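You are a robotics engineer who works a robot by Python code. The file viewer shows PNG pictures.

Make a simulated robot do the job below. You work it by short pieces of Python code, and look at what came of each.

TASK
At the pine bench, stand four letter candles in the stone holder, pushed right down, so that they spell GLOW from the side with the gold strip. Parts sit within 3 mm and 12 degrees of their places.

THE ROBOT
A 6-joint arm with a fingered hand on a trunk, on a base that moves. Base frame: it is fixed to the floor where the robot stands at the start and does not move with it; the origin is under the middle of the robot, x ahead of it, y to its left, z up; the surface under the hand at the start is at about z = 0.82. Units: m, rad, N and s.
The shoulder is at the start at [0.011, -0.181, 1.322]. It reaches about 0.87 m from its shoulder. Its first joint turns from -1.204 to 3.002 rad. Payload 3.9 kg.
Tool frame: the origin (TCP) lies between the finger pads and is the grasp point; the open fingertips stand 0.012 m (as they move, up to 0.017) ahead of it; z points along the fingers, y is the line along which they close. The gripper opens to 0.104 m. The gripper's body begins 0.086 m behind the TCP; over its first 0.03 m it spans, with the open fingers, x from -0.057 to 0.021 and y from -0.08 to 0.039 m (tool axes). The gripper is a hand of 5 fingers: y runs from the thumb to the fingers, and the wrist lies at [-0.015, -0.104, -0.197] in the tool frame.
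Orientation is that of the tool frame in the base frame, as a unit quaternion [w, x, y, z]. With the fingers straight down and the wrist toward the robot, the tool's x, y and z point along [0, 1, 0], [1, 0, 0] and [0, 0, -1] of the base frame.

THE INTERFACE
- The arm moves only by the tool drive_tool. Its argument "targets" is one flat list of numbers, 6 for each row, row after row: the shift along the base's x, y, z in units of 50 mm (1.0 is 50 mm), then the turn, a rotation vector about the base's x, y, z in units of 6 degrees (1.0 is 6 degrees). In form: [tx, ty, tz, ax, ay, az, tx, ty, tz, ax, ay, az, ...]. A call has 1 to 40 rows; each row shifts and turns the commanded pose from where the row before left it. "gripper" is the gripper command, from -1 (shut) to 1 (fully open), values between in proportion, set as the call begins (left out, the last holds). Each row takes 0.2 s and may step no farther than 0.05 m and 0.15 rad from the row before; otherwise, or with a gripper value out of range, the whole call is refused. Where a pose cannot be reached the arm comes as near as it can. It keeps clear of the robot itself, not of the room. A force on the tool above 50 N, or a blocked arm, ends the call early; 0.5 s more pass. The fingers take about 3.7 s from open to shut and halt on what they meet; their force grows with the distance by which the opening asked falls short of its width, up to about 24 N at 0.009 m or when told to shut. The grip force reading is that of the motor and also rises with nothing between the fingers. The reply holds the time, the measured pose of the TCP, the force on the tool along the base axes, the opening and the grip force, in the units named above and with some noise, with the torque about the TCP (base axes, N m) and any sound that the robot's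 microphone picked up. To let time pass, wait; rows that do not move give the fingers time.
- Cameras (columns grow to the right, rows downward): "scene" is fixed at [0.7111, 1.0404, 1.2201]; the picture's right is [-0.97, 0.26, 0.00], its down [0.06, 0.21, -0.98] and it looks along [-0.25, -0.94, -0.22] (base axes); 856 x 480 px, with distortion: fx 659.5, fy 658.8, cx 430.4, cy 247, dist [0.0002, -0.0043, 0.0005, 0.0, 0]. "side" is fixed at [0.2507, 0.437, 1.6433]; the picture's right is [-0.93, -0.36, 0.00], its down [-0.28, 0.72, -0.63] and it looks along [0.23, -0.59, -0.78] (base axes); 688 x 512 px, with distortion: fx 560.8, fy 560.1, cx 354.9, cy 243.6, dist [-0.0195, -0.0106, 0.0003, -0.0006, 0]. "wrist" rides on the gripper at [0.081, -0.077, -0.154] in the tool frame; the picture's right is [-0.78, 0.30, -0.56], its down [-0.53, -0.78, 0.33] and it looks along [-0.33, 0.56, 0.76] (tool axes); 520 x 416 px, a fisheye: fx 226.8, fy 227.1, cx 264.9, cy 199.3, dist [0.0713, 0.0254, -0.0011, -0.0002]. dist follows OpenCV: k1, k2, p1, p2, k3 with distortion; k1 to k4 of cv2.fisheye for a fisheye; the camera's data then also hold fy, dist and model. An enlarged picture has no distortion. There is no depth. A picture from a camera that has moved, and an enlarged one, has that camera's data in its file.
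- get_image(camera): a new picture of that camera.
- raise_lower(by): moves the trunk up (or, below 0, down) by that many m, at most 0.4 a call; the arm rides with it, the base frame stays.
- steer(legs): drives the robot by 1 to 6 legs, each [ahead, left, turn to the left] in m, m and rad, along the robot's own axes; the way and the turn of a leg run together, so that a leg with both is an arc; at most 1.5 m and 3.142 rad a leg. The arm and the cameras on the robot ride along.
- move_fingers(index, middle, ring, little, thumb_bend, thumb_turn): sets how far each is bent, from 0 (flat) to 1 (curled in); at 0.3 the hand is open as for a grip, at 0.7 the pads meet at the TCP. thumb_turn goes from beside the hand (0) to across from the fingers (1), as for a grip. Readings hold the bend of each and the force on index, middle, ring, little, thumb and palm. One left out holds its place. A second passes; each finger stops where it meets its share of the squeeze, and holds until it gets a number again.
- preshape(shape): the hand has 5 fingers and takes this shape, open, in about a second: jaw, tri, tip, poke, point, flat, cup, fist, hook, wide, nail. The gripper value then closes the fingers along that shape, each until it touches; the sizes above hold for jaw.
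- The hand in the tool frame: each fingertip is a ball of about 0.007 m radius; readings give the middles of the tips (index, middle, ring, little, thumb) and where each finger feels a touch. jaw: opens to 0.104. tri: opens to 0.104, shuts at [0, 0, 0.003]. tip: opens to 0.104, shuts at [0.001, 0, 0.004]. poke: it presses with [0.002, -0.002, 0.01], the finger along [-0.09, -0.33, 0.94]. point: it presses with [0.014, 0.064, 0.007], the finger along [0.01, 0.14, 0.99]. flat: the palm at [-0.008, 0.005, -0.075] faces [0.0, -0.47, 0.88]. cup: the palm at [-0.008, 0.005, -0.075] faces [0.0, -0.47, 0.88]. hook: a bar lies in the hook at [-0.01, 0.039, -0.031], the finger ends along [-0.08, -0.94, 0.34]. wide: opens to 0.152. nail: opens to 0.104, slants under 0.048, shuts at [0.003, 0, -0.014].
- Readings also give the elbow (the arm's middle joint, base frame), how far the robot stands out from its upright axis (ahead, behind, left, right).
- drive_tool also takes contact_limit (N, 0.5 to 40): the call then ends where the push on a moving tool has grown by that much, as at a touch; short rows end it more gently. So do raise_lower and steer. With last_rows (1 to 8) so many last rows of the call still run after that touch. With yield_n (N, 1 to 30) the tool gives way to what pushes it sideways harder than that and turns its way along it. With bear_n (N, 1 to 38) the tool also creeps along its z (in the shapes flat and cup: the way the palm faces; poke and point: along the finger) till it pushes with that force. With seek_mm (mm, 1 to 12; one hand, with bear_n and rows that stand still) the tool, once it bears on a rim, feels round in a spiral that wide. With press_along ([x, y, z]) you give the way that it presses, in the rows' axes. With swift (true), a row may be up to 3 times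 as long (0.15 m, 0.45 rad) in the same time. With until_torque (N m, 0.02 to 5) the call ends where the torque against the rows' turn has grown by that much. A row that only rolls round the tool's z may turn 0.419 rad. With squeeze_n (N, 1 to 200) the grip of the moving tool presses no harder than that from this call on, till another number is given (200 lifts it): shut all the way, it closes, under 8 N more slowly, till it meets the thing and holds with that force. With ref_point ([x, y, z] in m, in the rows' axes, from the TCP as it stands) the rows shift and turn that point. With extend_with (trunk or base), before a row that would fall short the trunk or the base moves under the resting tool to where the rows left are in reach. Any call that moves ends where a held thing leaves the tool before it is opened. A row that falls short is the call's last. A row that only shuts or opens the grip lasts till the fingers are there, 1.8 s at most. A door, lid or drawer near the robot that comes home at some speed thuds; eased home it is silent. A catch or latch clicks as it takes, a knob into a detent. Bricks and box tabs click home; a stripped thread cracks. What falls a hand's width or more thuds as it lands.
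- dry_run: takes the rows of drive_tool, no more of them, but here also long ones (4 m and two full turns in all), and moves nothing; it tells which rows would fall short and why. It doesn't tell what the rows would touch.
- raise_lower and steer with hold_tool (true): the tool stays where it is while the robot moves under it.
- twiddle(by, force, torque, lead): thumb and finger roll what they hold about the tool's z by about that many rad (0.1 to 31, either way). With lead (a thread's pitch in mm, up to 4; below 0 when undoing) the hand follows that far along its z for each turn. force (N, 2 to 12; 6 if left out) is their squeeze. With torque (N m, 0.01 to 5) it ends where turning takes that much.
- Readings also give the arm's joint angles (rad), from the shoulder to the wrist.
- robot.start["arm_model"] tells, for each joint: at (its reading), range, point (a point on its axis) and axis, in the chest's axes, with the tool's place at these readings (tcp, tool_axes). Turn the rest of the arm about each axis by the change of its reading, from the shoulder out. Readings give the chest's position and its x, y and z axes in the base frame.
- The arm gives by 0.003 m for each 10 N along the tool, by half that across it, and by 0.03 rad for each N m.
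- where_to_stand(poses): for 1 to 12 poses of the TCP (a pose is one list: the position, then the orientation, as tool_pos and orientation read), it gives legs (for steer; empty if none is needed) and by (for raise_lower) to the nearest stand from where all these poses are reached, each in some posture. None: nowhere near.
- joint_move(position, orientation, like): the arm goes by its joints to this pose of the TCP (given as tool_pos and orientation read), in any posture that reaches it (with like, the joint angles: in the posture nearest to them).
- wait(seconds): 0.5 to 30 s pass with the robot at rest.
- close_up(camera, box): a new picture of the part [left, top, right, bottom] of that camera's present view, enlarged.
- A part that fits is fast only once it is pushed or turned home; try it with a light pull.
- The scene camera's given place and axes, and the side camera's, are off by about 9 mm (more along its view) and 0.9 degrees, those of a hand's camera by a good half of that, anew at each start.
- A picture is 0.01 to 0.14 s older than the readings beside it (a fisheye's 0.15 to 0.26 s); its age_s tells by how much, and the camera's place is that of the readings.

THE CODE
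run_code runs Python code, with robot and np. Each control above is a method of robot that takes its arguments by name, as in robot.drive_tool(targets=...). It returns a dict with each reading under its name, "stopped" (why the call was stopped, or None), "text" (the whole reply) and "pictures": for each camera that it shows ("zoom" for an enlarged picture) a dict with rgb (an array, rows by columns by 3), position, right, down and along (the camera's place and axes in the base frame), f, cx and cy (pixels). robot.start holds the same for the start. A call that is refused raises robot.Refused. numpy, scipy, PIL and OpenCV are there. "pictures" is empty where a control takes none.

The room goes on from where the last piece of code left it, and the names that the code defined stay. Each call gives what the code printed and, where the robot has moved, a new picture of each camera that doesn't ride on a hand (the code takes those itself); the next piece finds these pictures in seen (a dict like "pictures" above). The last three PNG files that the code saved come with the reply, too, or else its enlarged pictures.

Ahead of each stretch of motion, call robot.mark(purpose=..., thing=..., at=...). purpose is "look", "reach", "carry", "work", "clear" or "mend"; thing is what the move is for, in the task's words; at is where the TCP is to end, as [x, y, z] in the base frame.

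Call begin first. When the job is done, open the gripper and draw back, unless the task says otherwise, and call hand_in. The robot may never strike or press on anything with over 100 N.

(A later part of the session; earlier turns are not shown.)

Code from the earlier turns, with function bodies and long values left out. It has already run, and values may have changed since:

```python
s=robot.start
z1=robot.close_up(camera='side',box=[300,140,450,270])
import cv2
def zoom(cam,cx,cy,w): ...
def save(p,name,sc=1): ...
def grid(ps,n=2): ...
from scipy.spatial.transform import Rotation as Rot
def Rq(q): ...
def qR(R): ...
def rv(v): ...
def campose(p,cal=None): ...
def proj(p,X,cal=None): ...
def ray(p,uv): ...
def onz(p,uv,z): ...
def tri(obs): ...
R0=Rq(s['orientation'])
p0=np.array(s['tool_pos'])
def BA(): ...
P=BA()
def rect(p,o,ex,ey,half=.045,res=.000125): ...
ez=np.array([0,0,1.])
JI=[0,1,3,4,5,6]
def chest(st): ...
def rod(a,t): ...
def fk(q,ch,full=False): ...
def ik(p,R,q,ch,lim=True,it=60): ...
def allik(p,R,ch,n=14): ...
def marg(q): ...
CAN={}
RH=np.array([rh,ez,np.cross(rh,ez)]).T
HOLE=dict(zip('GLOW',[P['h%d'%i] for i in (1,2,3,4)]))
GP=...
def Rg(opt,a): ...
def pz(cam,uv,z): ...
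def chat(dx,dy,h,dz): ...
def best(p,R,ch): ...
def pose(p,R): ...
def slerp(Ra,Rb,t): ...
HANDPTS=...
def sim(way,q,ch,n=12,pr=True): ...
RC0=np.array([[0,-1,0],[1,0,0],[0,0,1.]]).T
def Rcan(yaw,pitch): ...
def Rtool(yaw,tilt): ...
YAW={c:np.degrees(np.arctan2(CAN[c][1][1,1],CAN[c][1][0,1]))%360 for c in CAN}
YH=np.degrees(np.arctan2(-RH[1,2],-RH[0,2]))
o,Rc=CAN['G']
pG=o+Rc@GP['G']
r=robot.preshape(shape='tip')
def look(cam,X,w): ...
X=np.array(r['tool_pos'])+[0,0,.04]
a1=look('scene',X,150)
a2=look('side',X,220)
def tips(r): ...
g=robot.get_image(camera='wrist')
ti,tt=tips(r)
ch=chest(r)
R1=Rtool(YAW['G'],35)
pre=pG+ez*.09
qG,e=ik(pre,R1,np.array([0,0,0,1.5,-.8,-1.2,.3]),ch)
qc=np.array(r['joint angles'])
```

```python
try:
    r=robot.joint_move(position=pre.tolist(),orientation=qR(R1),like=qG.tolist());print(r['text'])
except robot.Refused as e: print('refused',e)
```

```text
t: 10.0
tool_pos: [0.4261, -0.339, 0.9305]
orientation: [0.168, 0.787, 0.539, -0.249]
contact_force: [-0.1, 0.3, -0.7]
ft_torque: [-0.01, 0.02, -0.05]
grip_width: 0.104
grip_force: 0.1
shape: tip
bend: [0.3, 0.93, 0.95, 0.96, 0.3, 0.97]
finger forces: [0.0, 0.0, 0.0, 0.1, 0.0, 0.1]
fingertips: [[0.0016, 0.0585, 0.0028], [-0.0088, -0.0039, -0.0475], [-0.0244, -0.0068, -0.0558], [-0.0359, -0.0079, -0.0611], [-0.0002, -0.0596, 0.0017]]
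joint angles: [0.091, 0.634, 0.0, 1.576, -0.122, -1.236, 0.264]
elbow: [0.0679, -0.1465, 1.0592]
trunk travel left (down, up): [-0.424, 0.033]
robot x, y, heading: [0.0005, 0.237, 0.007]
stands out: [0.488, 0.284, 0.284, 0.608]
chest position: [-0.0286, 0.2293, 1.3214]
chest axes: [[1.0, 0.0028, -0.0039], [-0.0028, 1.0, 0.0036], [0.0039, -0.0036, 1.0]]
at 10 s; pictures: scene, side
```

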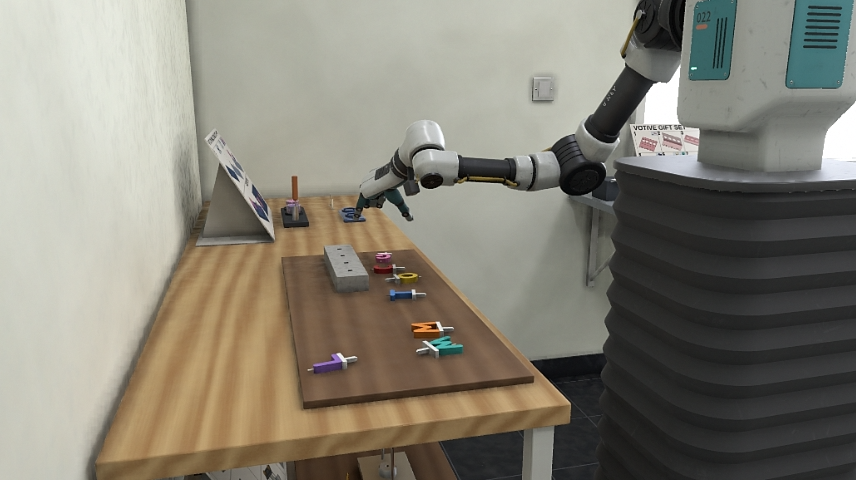

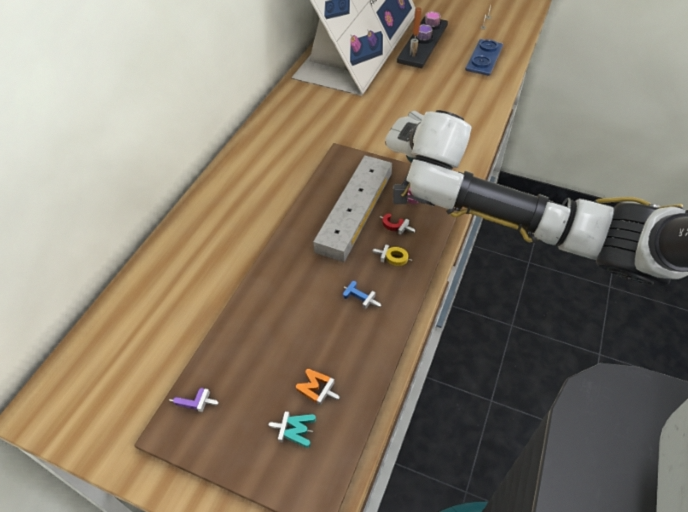

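```python
def wimg():
    p=robot.get_image(camera='wrist')['pictures']['wrist'];p['cam']='wrist';return p
def fproj(p,X):
    o,R=campose(p);Y=(np.array(X)-o)@R;rr=np.hypot(Y[0],Y[1]);th=np.arctan2(rr,Y[2]);d=p['dist']
    td=th*(1+d[0]*th**2+d[1]*th**4+d[2]*th**6+d[3]*th**8)
    return np.array([p['f']*td*Y[0]/rr+p['cx'],p['fy']*td*Y[1]/rr+p['cy']])
def wlook(X,w):
    p=wimg();uv=fproj(p,X);z=zoom('wrist',uv[0],uv[1],w);z['cam']='wrist';return z
def marks(p,Xs,rad=None,sc=1):
    im=cv2.resize(p['rgb'],None,fx=sc,fy=sc,interpolation=cv2.INTER_CUBIC)
    for i,X in enumerate(Xs):
        uv=(proj(p,X)+.5)*sc-.5;c=(int(round(uv[0])),int(round(uv[1])))
        cv2.drawMarker(im,c,(255,0,0),cv2.MARKER_CROSS,7,1)
        if rad and i<2:
            o,R=campose(p);cv2.circle(im,c,int(rad*p['f']*sc/((X-o)@R[:,2])),(255,0,0),1)
    return {'rgb':im}
w=wimg();save(w,'a.png',2)
w1=wlook(pG,100);w2=wlook(P['h4'],130);s1=look('scene',r['tool_pos'],90)
pts=list(tips(r))+[P[n] for n in('Gw','Gp','h3','h4','C','D')]
save(grid([marks(w1,pts,.007,1.5),marks(w2,pts,.007,1.5)]),'b.png');save(marks(s1,pts,.007),'c.png')
```

```text
at 10 s; pictures: a.png, b.png, c.png
```

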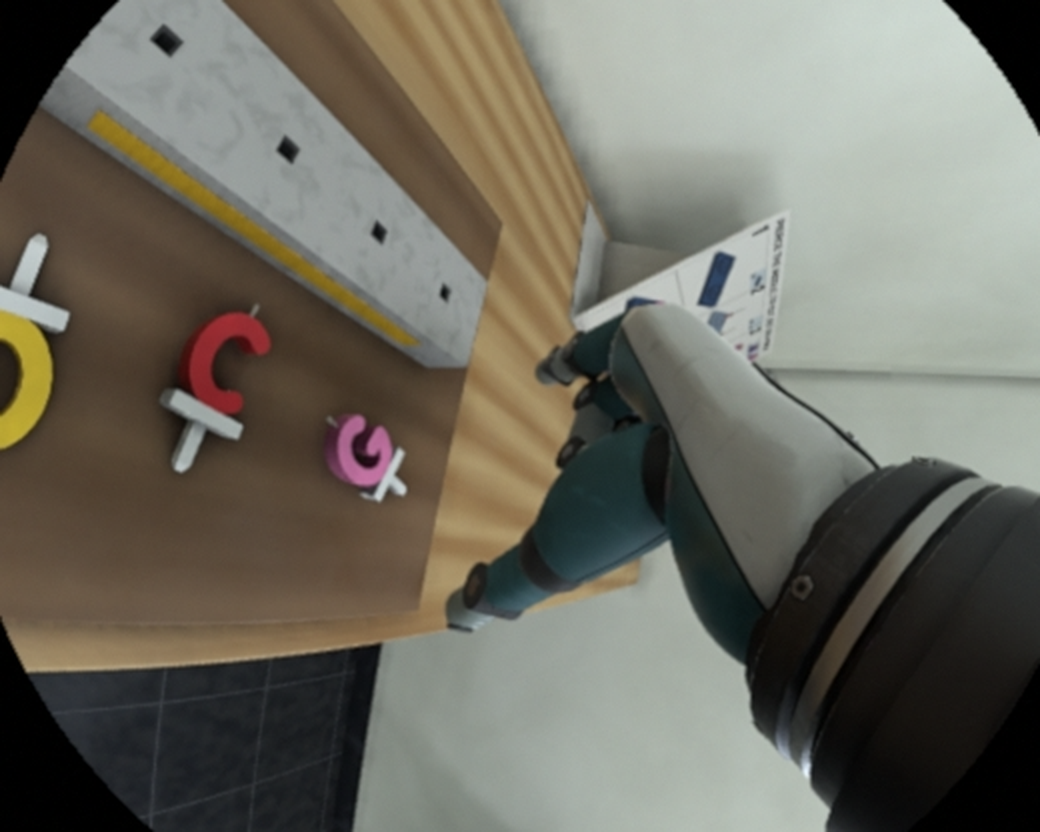

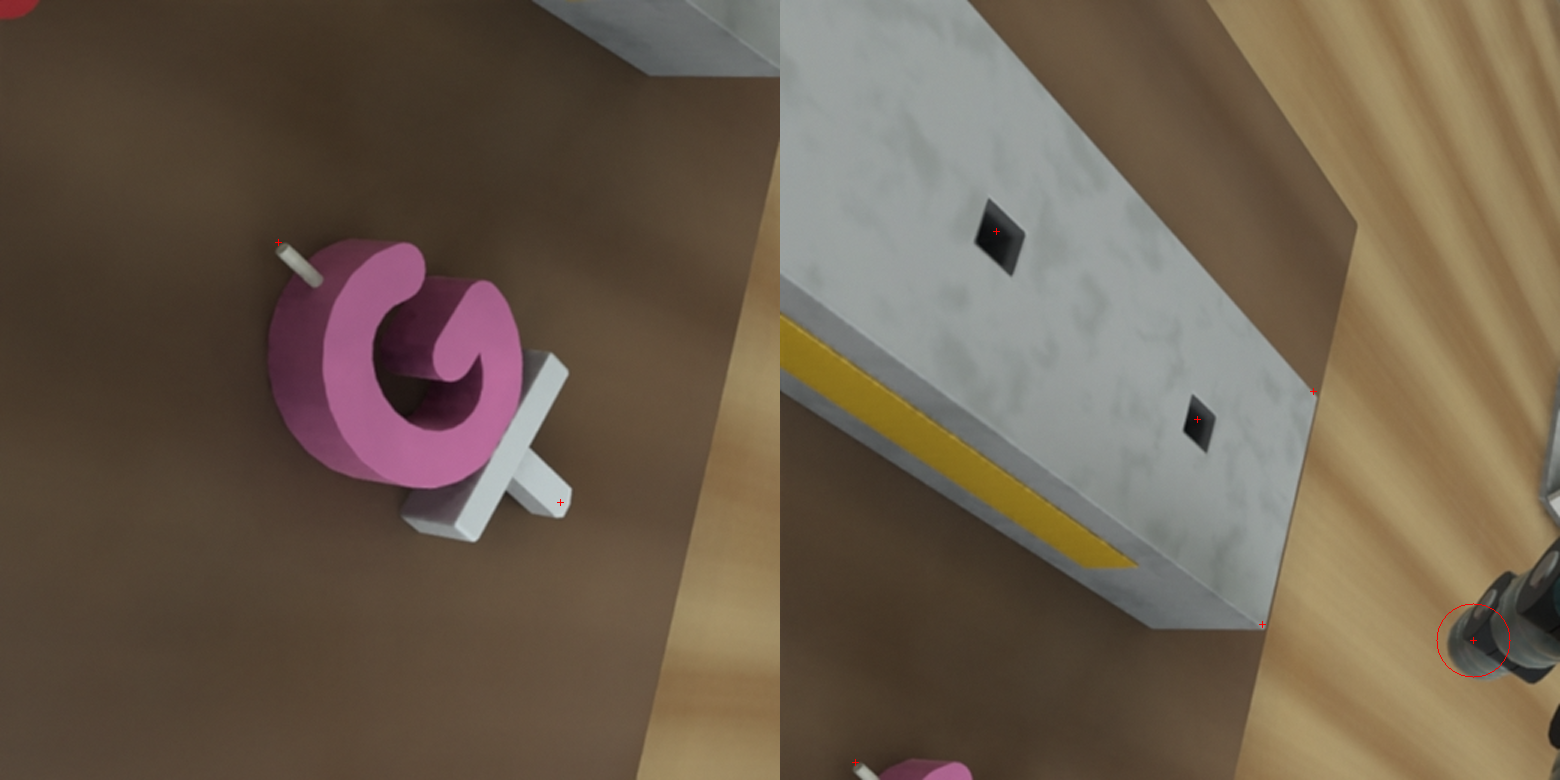

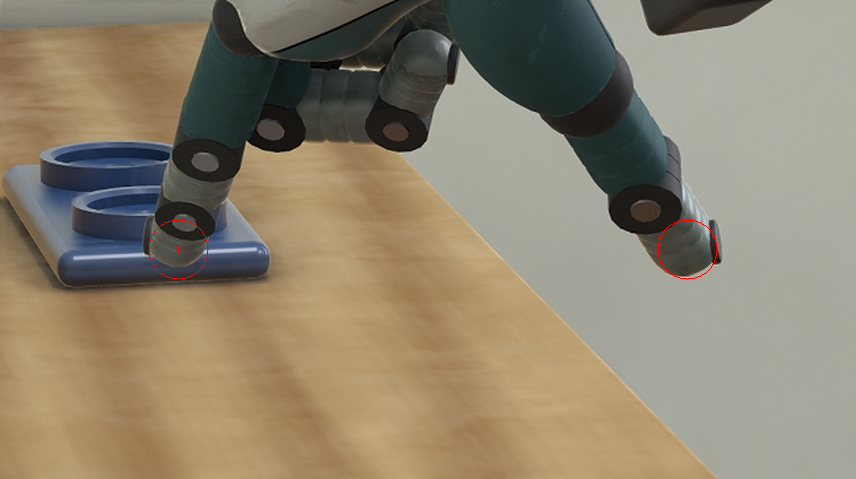

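```python
CMD=[pre.copy(),R1.copy()]
def brief(r):
    print({k:r.get(k) for k in('stopped','t','tool_pos','contact_force','ft_torque','grip_width','grip_force','finger forces','joint angles')})
    f=r['fingertips'];print(' tips',f[0],f[4],'err mm',np.round((np.array(r['tool_pos'])-CMD[0])*1000,1),'deg',np.round(np.degrees(Rot.from_matrix(Rq(r['orientation'])@CMD[1].T).as_rotvec()),2))
    ex={k:v for k,v in r.items() if k not in s and k not in('text','pictures')}
    if ex: print(' ',ex)
def rows(way):
    p,R=CMD;out=[]
    for pb,Rb in way:
        out+=list((pb-p)/.05)+list(np.degrees(Rot.from_matrix(Rb@R.T).as_rotvec())/6);p,R=pb,Rb
    return [float(x) for x in out]
def go(way,width=None,**kw):
    global r
    if width is not None: kw['gripper']=float(np.clip(width/.052-1,-1,1))
    r=robot.drive_tool(targets=rows(way),**kw)
    if r['stopped']: CMD[0]=np.array(r['tool_pos']);CMD[1]=way[-1][1].copy()
    else: CMD[0]=way[-1][0].copy();CMD[1]=way[-1][1].copy()
    brief(r);return r
def ease(n):
    t=np.linspace(0,1,n+1)[1:];return .5*t+.5*(3*t*t-2*t**3)
def line(pb,Rb=None,n=5,frm=None):
    pa,Ra=frm or CMD;Rb=Ra if Rb is None else Rb
    return [(pa+(pb-pa)*t,slerp(Ra,Rb,t)) for t in ease(n)]
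def still(n): return [(CMD[0].copy(),CMD[1].copy())]*n
BALL=np.array([.0005,0,.0035])
tG=pG-R1@BALL
go(line(tG+ez*.014,n=10),width=.048)
def check(pts,X,ww=90,sw=60):
    global w1,s1
    w1=wlook(X,ww);s1=look('scene',X,sw);pts=list(tips(r))+pts
    save(marks(w1,pts,.007,1.5),'a.png');save(marks(s1,pts,.007),'b.png')
check([P['Gw'],P['Gp']],pG+ez*.01)
```

```text
{'stopped': None, 't': 12.3, 'tool_pos': [0.4245, -0.3372, 0.8615], 'contact_force': [-0.2, -0.4, -0.2], 'ft_torque': [0.0, -0.01, -0.03], 'grip_width': 0.0481, 'grip_force': 0.1, 'finger forces': [0.0, 0.0, 0.0, 0.0, 0.0, 0.0], 'joint angles': [0.099, 0.527, 0.0, 1.37, -0.248, -1.044, 0.309]}
 tips [-0.0008, 0.0307, 0.0044] [-0.0005, -0.0324, 0.0031] err mm [-1.9  0.5  2.3] deg [0.22 0.31 0.4 ]
  {"joints allow a turn about the tool's z of": [1.571, -1.745]}
at 12 s; pictures: scene, side, a.png, b.png
```

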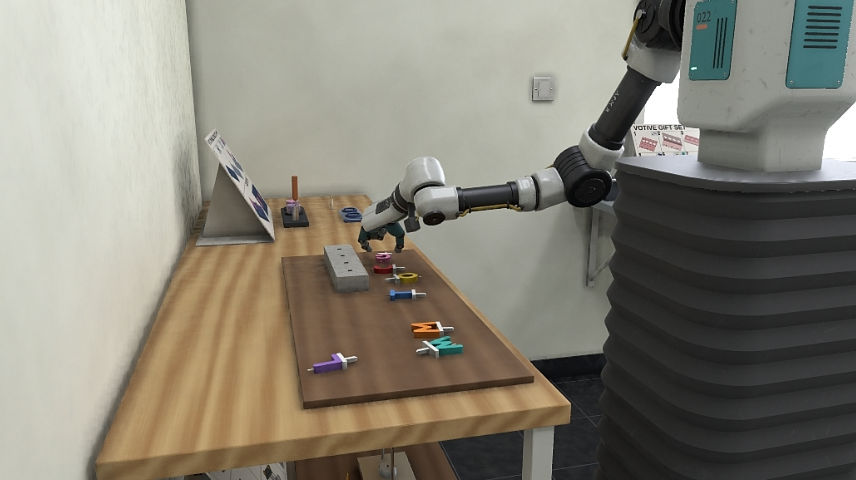

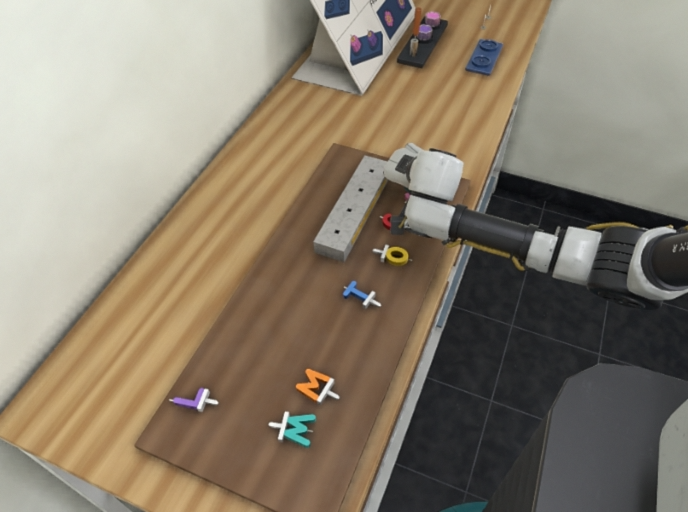

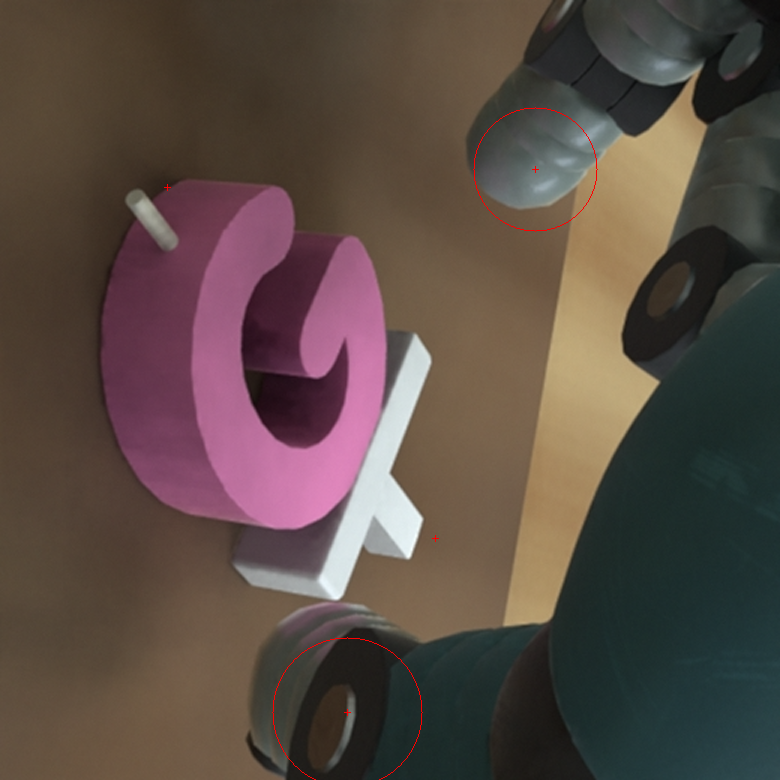

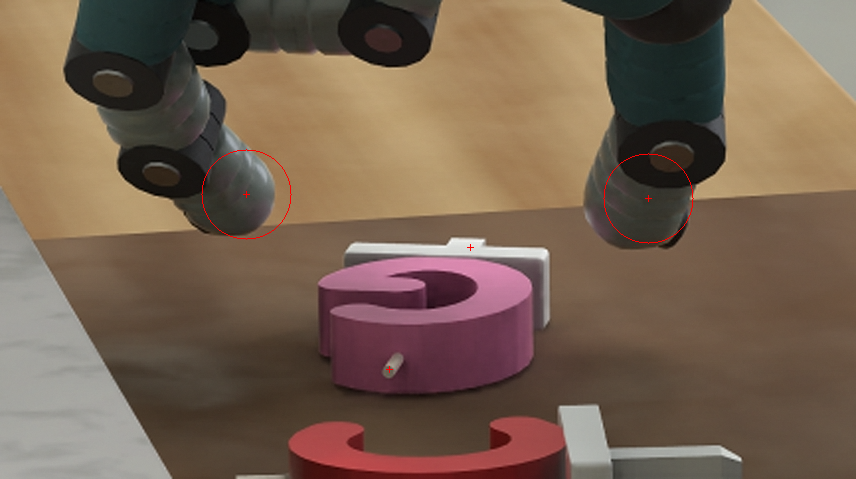

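```python
def camR(p):
    R=np.array([p['right'],p['down'],p['along']]).T;U,_,V=np.linalg.svd(R);return U@V
pw=s['pictures']['wrist'];MR=R0.T@camR(pw);MP=R0.T@(pw['position']-p0);print(MP,MR)
def toolof(p):
    R=camR(p)@MR.T;return np.array(p['position'])-R@MP,R
def now(n=1):
    return toolof(wimg())
for i in range(3): print(now()[0],now()[0]-CMD[0])
def tips(r):
    p,R=now();f=np.array(r['fingertips']);return p+R@f[0],p+R@f[4]
check([P['Gw'],P['Gp']],pG+ez*.01,100)
```

```text
[ 0.0805 -0.0759 -0.1547] [[-0.7758 -0.5355 -0.3338]
 [ 0.2965 -0.7763  0.5562]
 [-0.5569  0.3326  0.7611]]
[ 0.4248 -0.3359  0.8605] [-0.0016  0.0018  0.0013]
[ 0.4248 -0.3359  0.8605] [-0.0016  0.0018  0.0013]
[ 0.4248 -0.3359  0.8605] [-0.0016  0.0018  0.0013]
at 12 s; pictures: a.png, b.png
```

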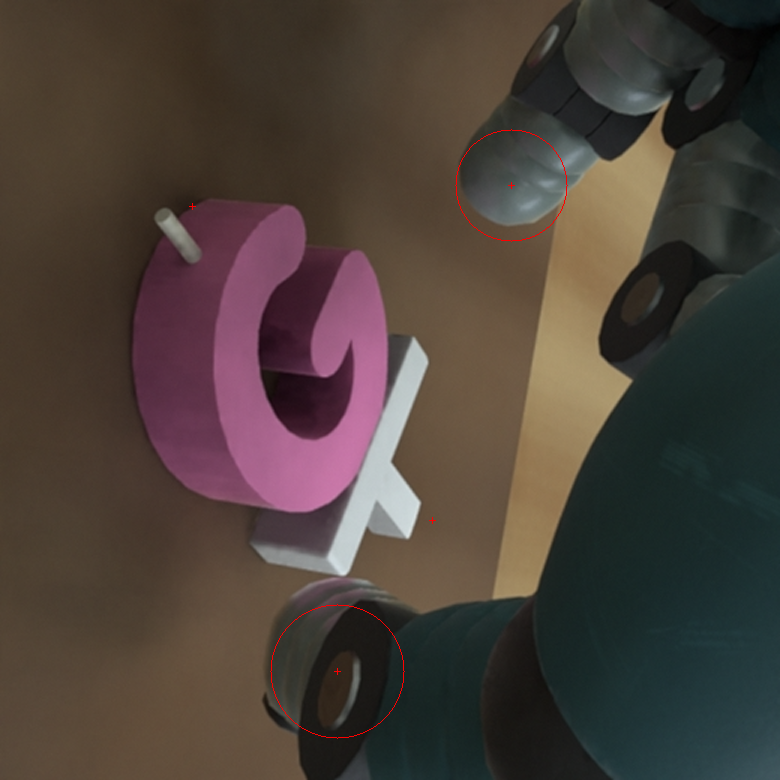

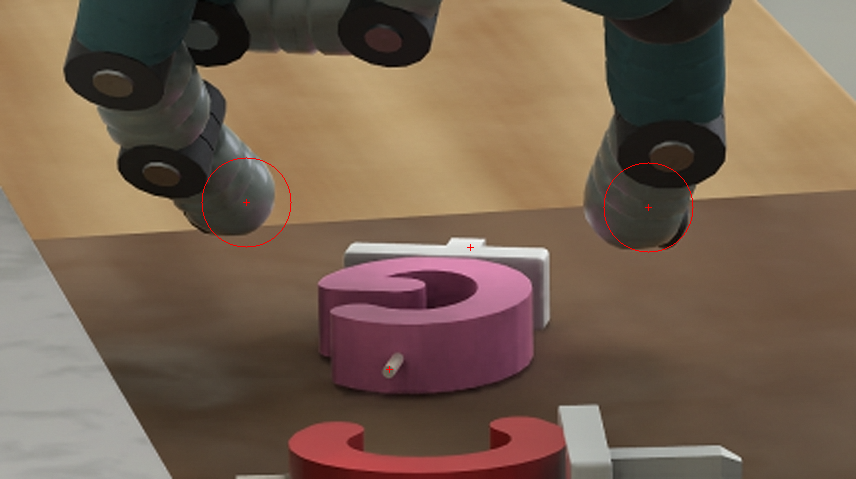

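```python
MP=np.array([.081,-.077,-.154])
def tips(r):
    R=Rq(r['orientation']);p=np.array(r['tool_pos']);f=np.array(r['fingertips']);return p+R@f[0],p+R@f[4]
def hold(way,n=2): return way+[way[-1]]*n
go(hold(line(tG,n=4)),contact_limit=4)
print(r['text']);print(now()[0])
check([P['Gw'],P['Gp']],pG,100)
```

```text
{'stopped': None, 't': 13.7, 'tool_pos': [0.4265, -0.3367, 0.8455], 'contact_force': [0.0, -1.0, 0.8], 'ft_torque': [-0.03, -0.01, 0.02], 'grip_width': 0.0481, 'grip_force': 0.0, 'finger forces': [0.0, 0.0, 0.0, 0.1, 0.1, 0.0], 'joint angles': [0.108, 0.508, 0.0, 1.314, -0.276, -0.997, 0.325]}
 tips [-0.0008, 0.0307, 0.0044] [-0.0005, -0.0324, 0.0031] err mm [0.1 1.  0.3] deg [0.06 0.29 0.26]
  {'mean force': [0.36, -0.02, 0.12], "joints allow a turn about the tool's z of": [1.571, -1.571]}
t: 13.7
tool_pos: [0.4265, -0.3367, 0.8455]
orientation: [0.168, 0.787, 0.539, -0.25]
contact_force: [0.0, -1.0, 0.8]
mean force: [0.36, -0.02, 0.12]
ft_torque: [-0.03, -0.01, 0.02]
grip_width: 0.0481
grip_force: 0.0
shape: tip
bend: [0.51, 0.93, 0.95, 0.96, 0.53, 1.0]
finger forces: [0.0, 0.0, 0.0, 0.1, 0.1, 0.0]
fingertips: [[-0.0008, 0.0307, 0.0044], [-0.0088, -0.0039, -0.0475], [-0.0244, -0.0068, -0.0558], [-0.0371, -0.009, -0.063], [-0.0005, -0.0324, 0.0031]]
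joint angles: [0.108, 0.508, 0.0, 1.314, -0.276, -0.997, 0.325]
elbow: [0.0698, -0.1081, 1.0377]
joints allow a turn about the tool's z of: [1.571, -1.571]
trunk travel left (down, up): [-0.424, 0.033]
robot x, y, heading: [0.0005, 0.237, 0.007]
stands out: [0.485, 0.284, 0.284, 0.603]
chest position: [-0.0286, 0.2295, 1.3214]
chest axes: [[1.0, 0.0028, -0.004], [-0.0028, 1.0, 0.0034], [0.004, -0.0034, 1.0]]
[ 0.4263 -0.337   0.8454]
at 14 s; pictures: scene, side, a.png, b.png
```

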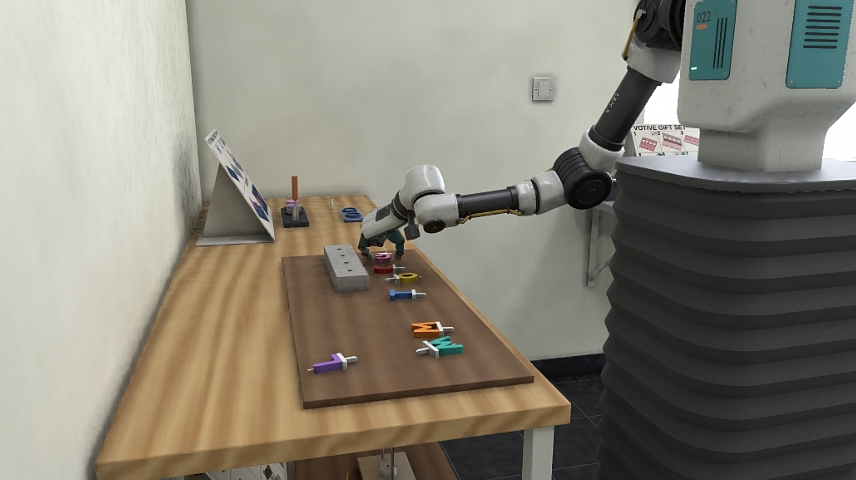

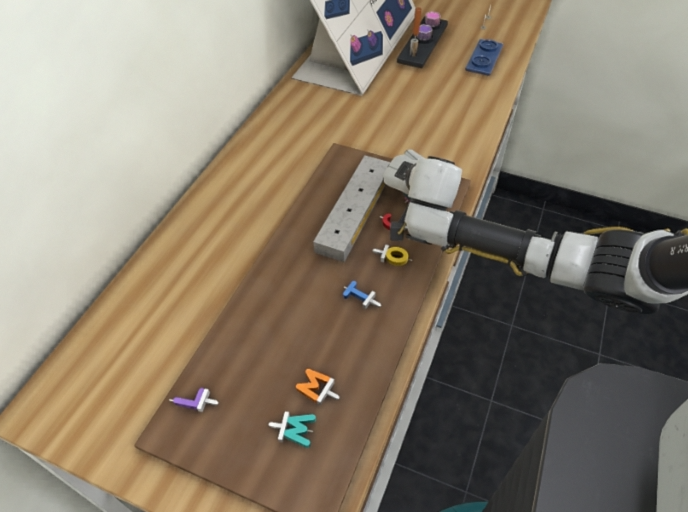

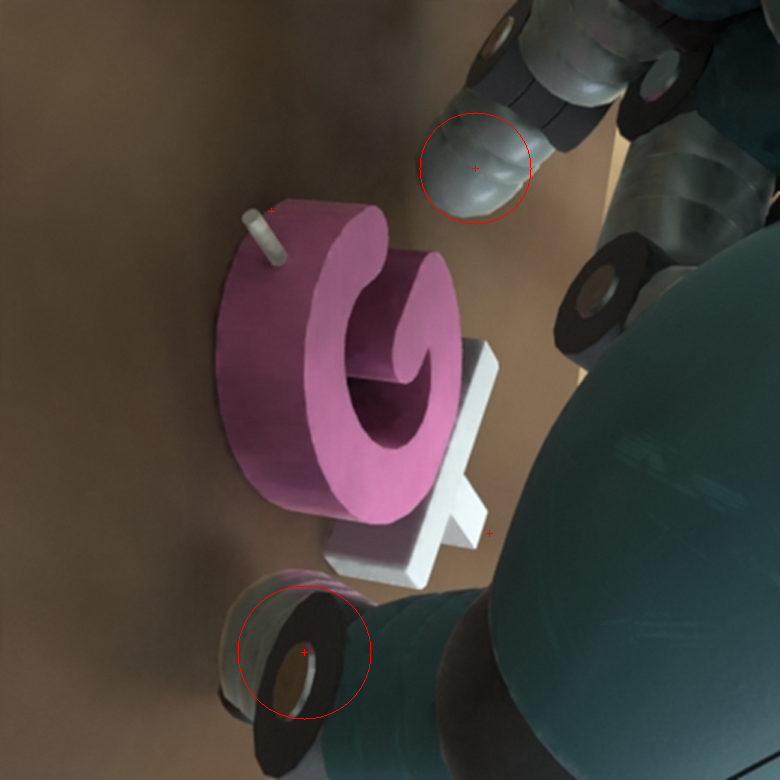

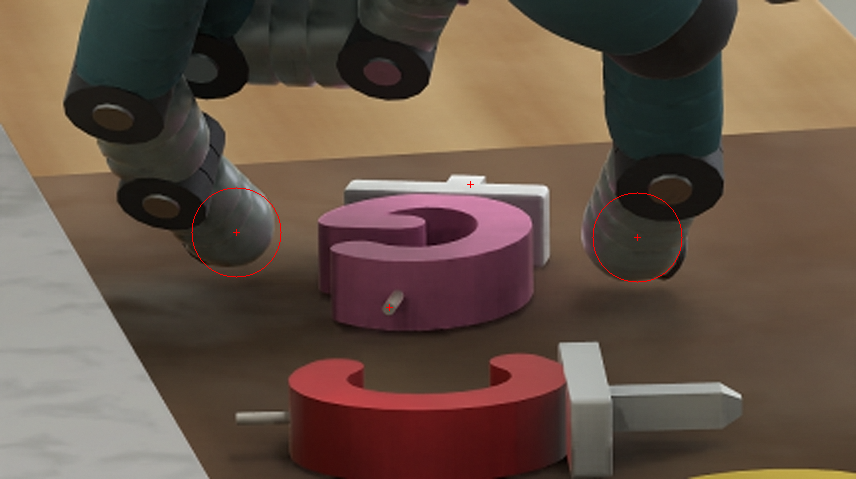

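```python
def incan(c,X): o,Rc=CAN[c];return (X-o)@Rc*1000
for a,b in(((488,166),(234,228)),((312,636),(631,236))):
    X,e=tri([(w1,np.array(a)/1.5),(s1,b)]);print(incan('G',X),e)
print([incan('G',x) for x in tips(r)])
```

```text
[31.0624 20.4791  3.1505] [0.53, 0.53]
[-31.4903  22.721    4.0709] [0.41, 0.41]
[array([30.4754, 21.01  ,  2.2018]), array([-32.6231,  21.7163,   3.4134])]
at 14 s; pictures: none, as the robot has not moved
```

```python
go(hold(line(CMD[0]-ez*.0018,n=2),6),width=0,squeeze_n=10)
print(r['text'])
check([P['Gw'],P['Gp']],pG,100)
```

```text
{'stopped': None, 't': 16.5, 'tool_pos': [0.4261, -0.3375, 0.8458], 'contact_force': [0.2, 0.9, 1.4], 'ft_torque': [-0.03, -0.02, -0.03], 'grip_width': 0.0282, 'grip_force': 10.6, 'finger forces': [9.1, 0.1, 0.1, 0.0, 9.3, 0.0], 'joint angles': [0.11, 0.506, 0.0, 1.307, -0.279, -0.991, 0.325]}
 tips [0.0013, 0.0224, 0.0035] [0.0006, -0.0208, 0.0026] err mm [-0.3  0.2  2.4] deg [0.   0.12 0.22]
  {'mean force': [0.03, 0.34, 1.41], 'touch': [[0.0001, 0.0176, 0.0041], None, None, None, [0.0004, -0.0157, 0.0038]], "joints allow a turn about the tool's z of": [1.571, -1.571]}
t: 16.5
tool_pos: [0.4261, -0.3375, 0.8458]
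orientation: [0.169, 0.787, 0.538, -0.249]
contact_force: [0.2, 0.9, 1.4]
mean force: [0.03, 0.34, 1.41]
ft_torque: [-0.03, -0.02, -0.03]
grip_width: 0.0282
grip_force: 10.6
shape: tip
bend: [0.58, 1.0, 1.0, 1.0, 0.6, 1.0]
finger forces: [9.1, 0.1, 0.1, 0.0, 9.3, 0.0]
fingertips: [[0.0013, 0.0224, 0.0035], [-0.0096, -0.0023, -0.0589], [-0.0248, -0.0052, -0.0646], [-0.0369, -0.0052, -0.0701], [0.0006, -0.0208, 0.0026]]
touch: [[0.0001, 0.0176, 0.0041], -, -, -, [0.0004, -0.0157, 0.0038]]
joint angles: [0.11, 0.506, 0.0, 1.307, -0.279, -0.991, 0.325]
elbow: [0.0733, -0.106, 1.0363]
joints allow a turn about the tool's z of: [1.571, -1.571]
trunk travel left (down, up): [-0.424, 0.033]
robot x, y, heading: [0.0005, 0.237, 0.007]
stands out: [0.483, 0.284, 0.284, 0.599]
chest position: [-0.0289, 0.2298, 1.3214]
chest axes: [[1.0, 0.0028, -0.0037], [-0.0028, 1.0, 0.0032], [0.0037, -0.0032, 1.0]]
at 17 s; pictures: scene, side, a.png, b.png
```

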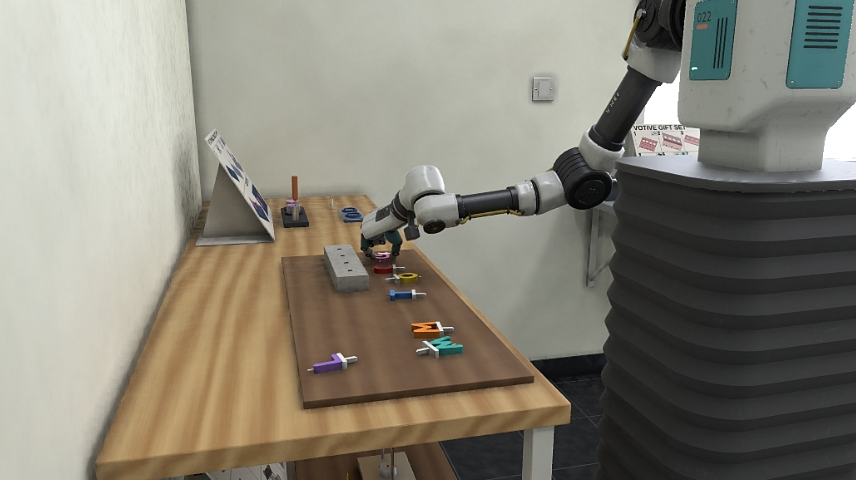

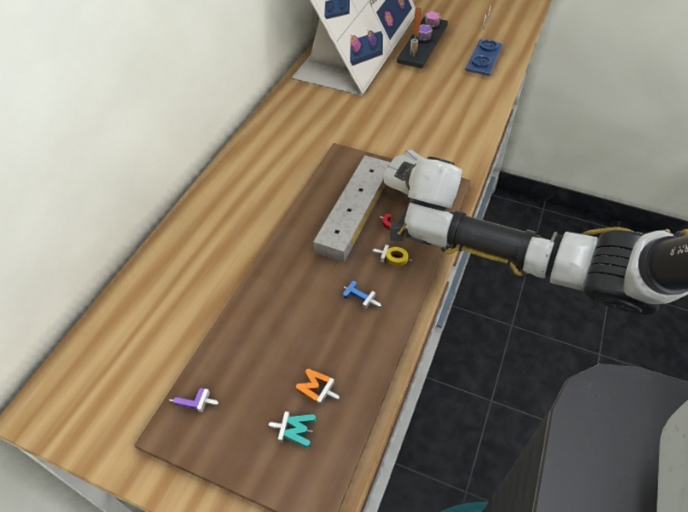

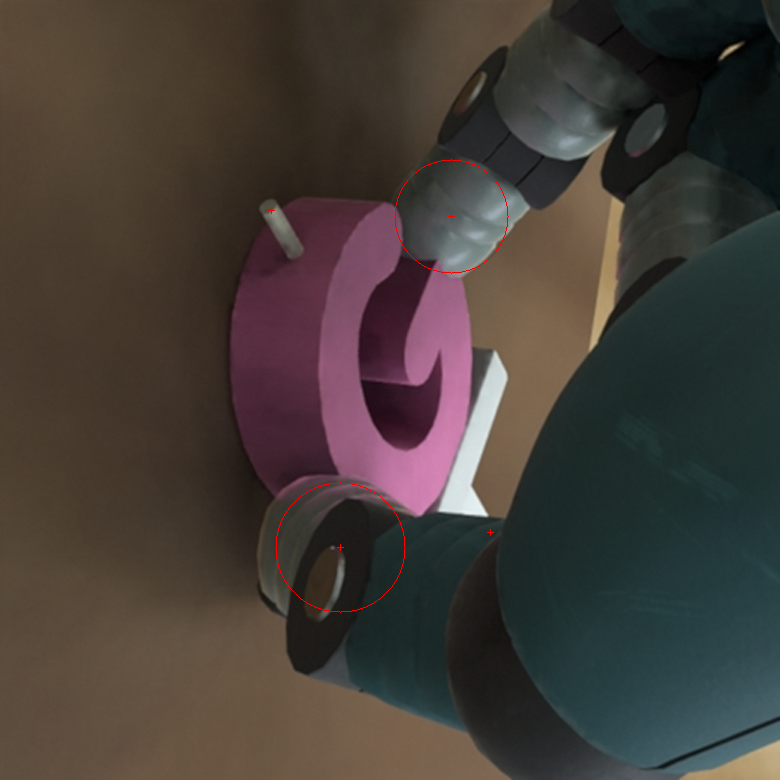

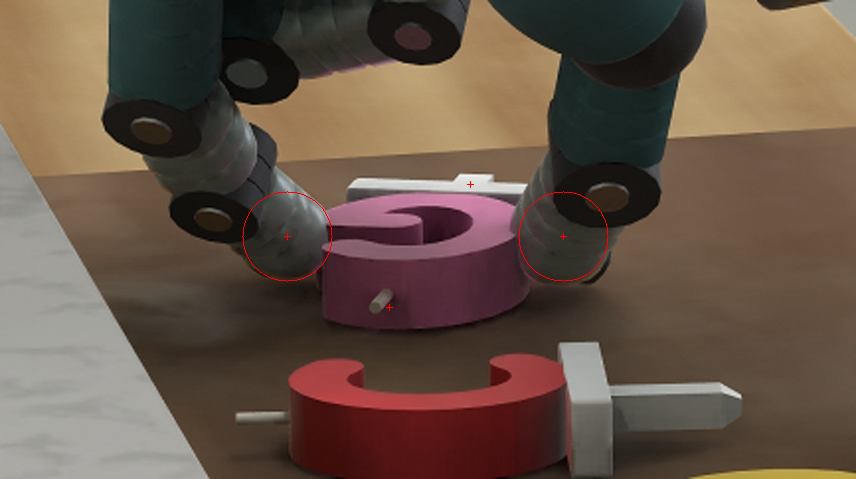

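```python
def smooth(t): t=np.clip(t,0,1);return 3*t*t-2*t**3
def arc(pb,ya,yb,ta,tb,n,h0=.05,h1=.05,Rb=None,d0=None,d1=None,t0=0.,t1=.92):
    pa,Ra=CMD;c1=pa+(ez*h0 if d0 is None else d0);c2=pb+(ez*h1 if d1 is None else d1)
    Ea=Rtool(ya,ta).T@Ra;Eb=np.eye(3) if Rb is None else Rtool(yb,tb).T@Rb
    way=[]
    for t in ease(n):
        p=(1-t)**3*pa+3*(1-t)**2*t*c1+3*(1-t)*t*t*c2+t**3*pb
        u=np.clip((t-t0)/(t1-t0),0,1)
        way.append((p,Rtool(ya+(yb-ya)*u,ta+(tb-ta)*u)@slerp(Ea,Eb,u)))
    return way
def vet(way):
    a=np.array(rows(way)).reshape(-1,6);d=robot.dry_run(targets=rows(way))
    print('max step',np.linalg.norm(a[:,:3],axis=1).max()*.05,np.radians(np.linalg.norm(a[:,3:],axis=1).max()*6),d['text']);return d
R2=Rtool(YH,35-90);tH=HOLE['G']+RH@GP['G']-R2@BALL
robot.mark(purpose='carry',thing='letter candle G',at=tH.tolist())
go(line(CMD[0]+ez*.025,n=4))
way=hold(arc(tH+ez*.032,YAW['G'],YH,35,-55,22,h0=.07,h1=.04),2);d=vet(way);print(d)
check([],pG+ez*.025,100)
```

```text
{'stopped': None, 't': 17.7, 'tool_pos': [0.4264, -0.3372, 0.8691], 'contact_force': [0.1, 0.4, 0.1], 'ft_torque': [-0.02, -0.01, -0.03], 'grip_width': 0.0282, 'grip_force': 10.0, 'finger forces': [9.0, 0.1, 0.0, 0.0, 9.0, 0.0], 'joint angles': [0.096, 0.539, 0.0, 1.4, -0.232, -1.068, 0.302]}
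 tips [0.0013, 0.0224, 0.0035] [0.0006, -0.0208, 0.0026] err mm [0.  0.5 0.7] deg [0.3  0.19 0.36]
  {'touch': [[0.0004, 0.0182, 0.0035], None, None, None, [0.0012, -0.0154, 0.0026]], "joints allow a turn about the tool's z of": [1.745, -1.745]}
max step 0.01660807310544729 0.12244547100077656 every row is in reach
fingertips at the last pose, as now bent (base frame): [[0.524, -0.193, 0.919], [0.467, -0.168, 0.947], [0.453, -0.165, 0.937], [0.442, -0.165, 0.93], [0.523, -0.15, 0.919]]
{'stopped': None, 'text': 'every row is in reach\nfingertips at the last pose, as now bent (base frame): [[0.524, -0.193, 0.919], [0.467, -0.168, 0.947], [0.453, -0.165, 0.937], [0.442, -0.165, 0.93], [0.523, -0.15, 0.919]]', 'every row is in reach': '', 'fingertips at the last pose, as now bent (base frame)': [[0.524, -0.193, 0.919], [0.467, -0.168, 0.947], [0.453, -0.165, 0.937], [0.442, -0.165, 0.93], [0.523, -0.15, 0.919]], 'pictures': {}}
at 18 s; pictures: scene, side, a.png, b.png
```

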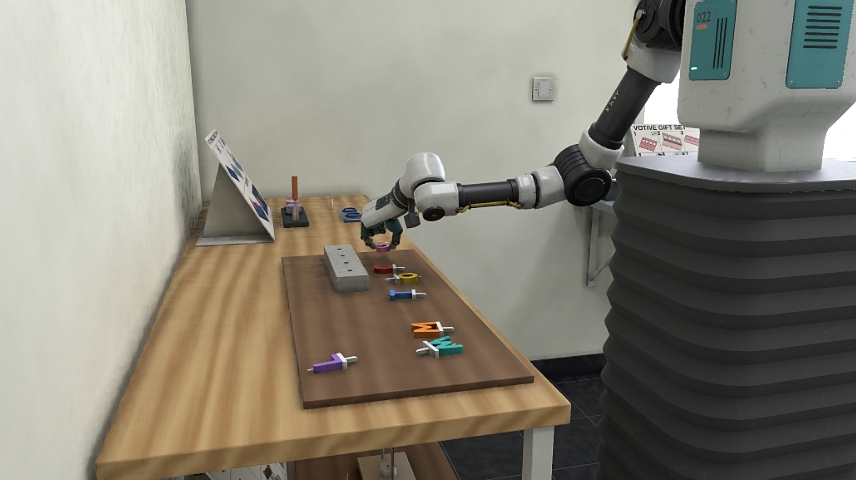

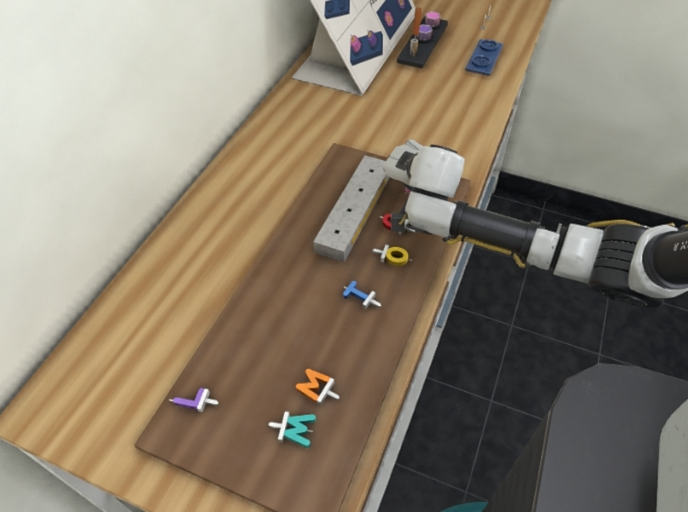

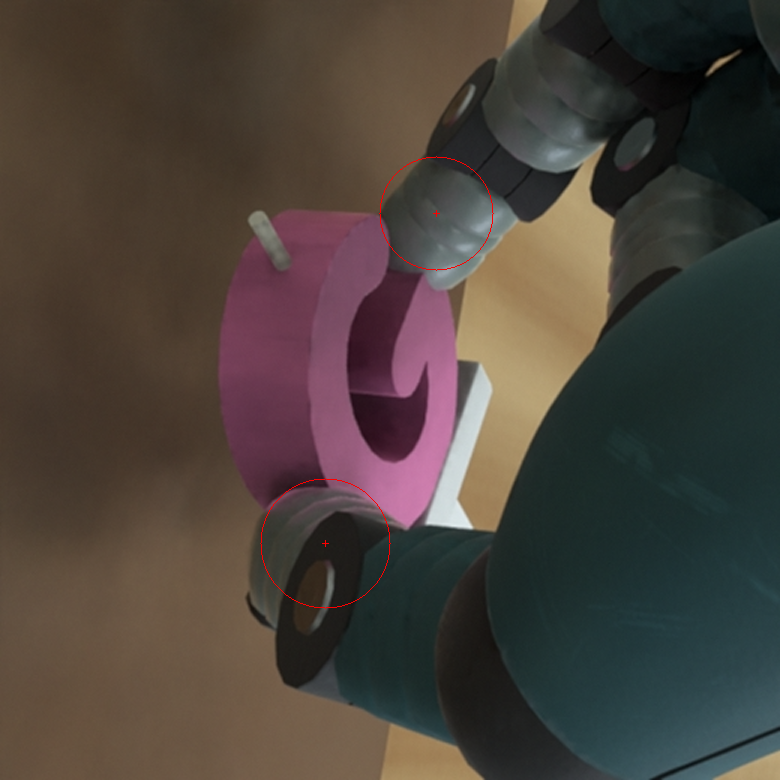

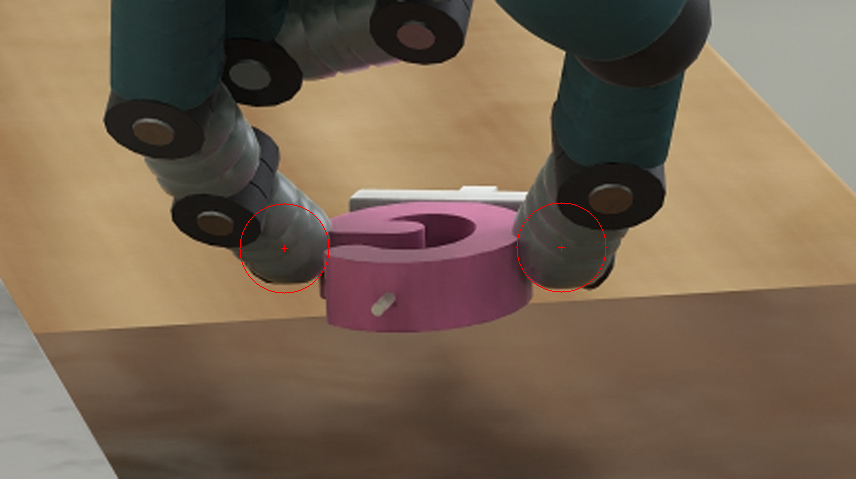

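```python
go(way)
def three(X,ww=100,sw=75,zw=75):
    global w1,s1,z1
    w1=wlook(X,ww);s1=look('scene',X,sw);z1=look('side',X,zw)
three(HOLE['G']+ez*.04,110,100,90)
save(w1,'a.png',1.5);save(s1,'b.png',1.5);save(z1,'c.png',1.5)
```

```text
{'stopped': None, 't': 22.6, 'tool_pos': [0.5199, -0.1699, 0.9204], 'contact_force': [0.9, -0.2, -0.8], 'ft_torque': [0.01, 0.01, 0.02], 'grip_width': 0.0285, 'grip_force': 9.7, 'finger forces': [8.8, 0.0, 0.0, 0.0, 8.8, 0.0], 'joint angles': [0.028, 0.215, 0.0, 1.562, -0.702, -0.883, 2.278]}
 tips [-0.0002, 0.0214, 0.0038] [-0.0016, -0.0205, 0.0034] err mm [-0.2  1.2 -0. ] deg [0.17 0.23 0.11]
  {'mean force': [-0.26, 0.08, 0.45], 'touch': [[-0.0015, 0.0177, 0.0041], None, None, None, [-0.0004, -0.0166, 0.0024]], "joints allow a turn about the tool's z of": [1.222, -1.047]}
at 23 s; pictures: scene, side, a.png, b.png, c.png
```

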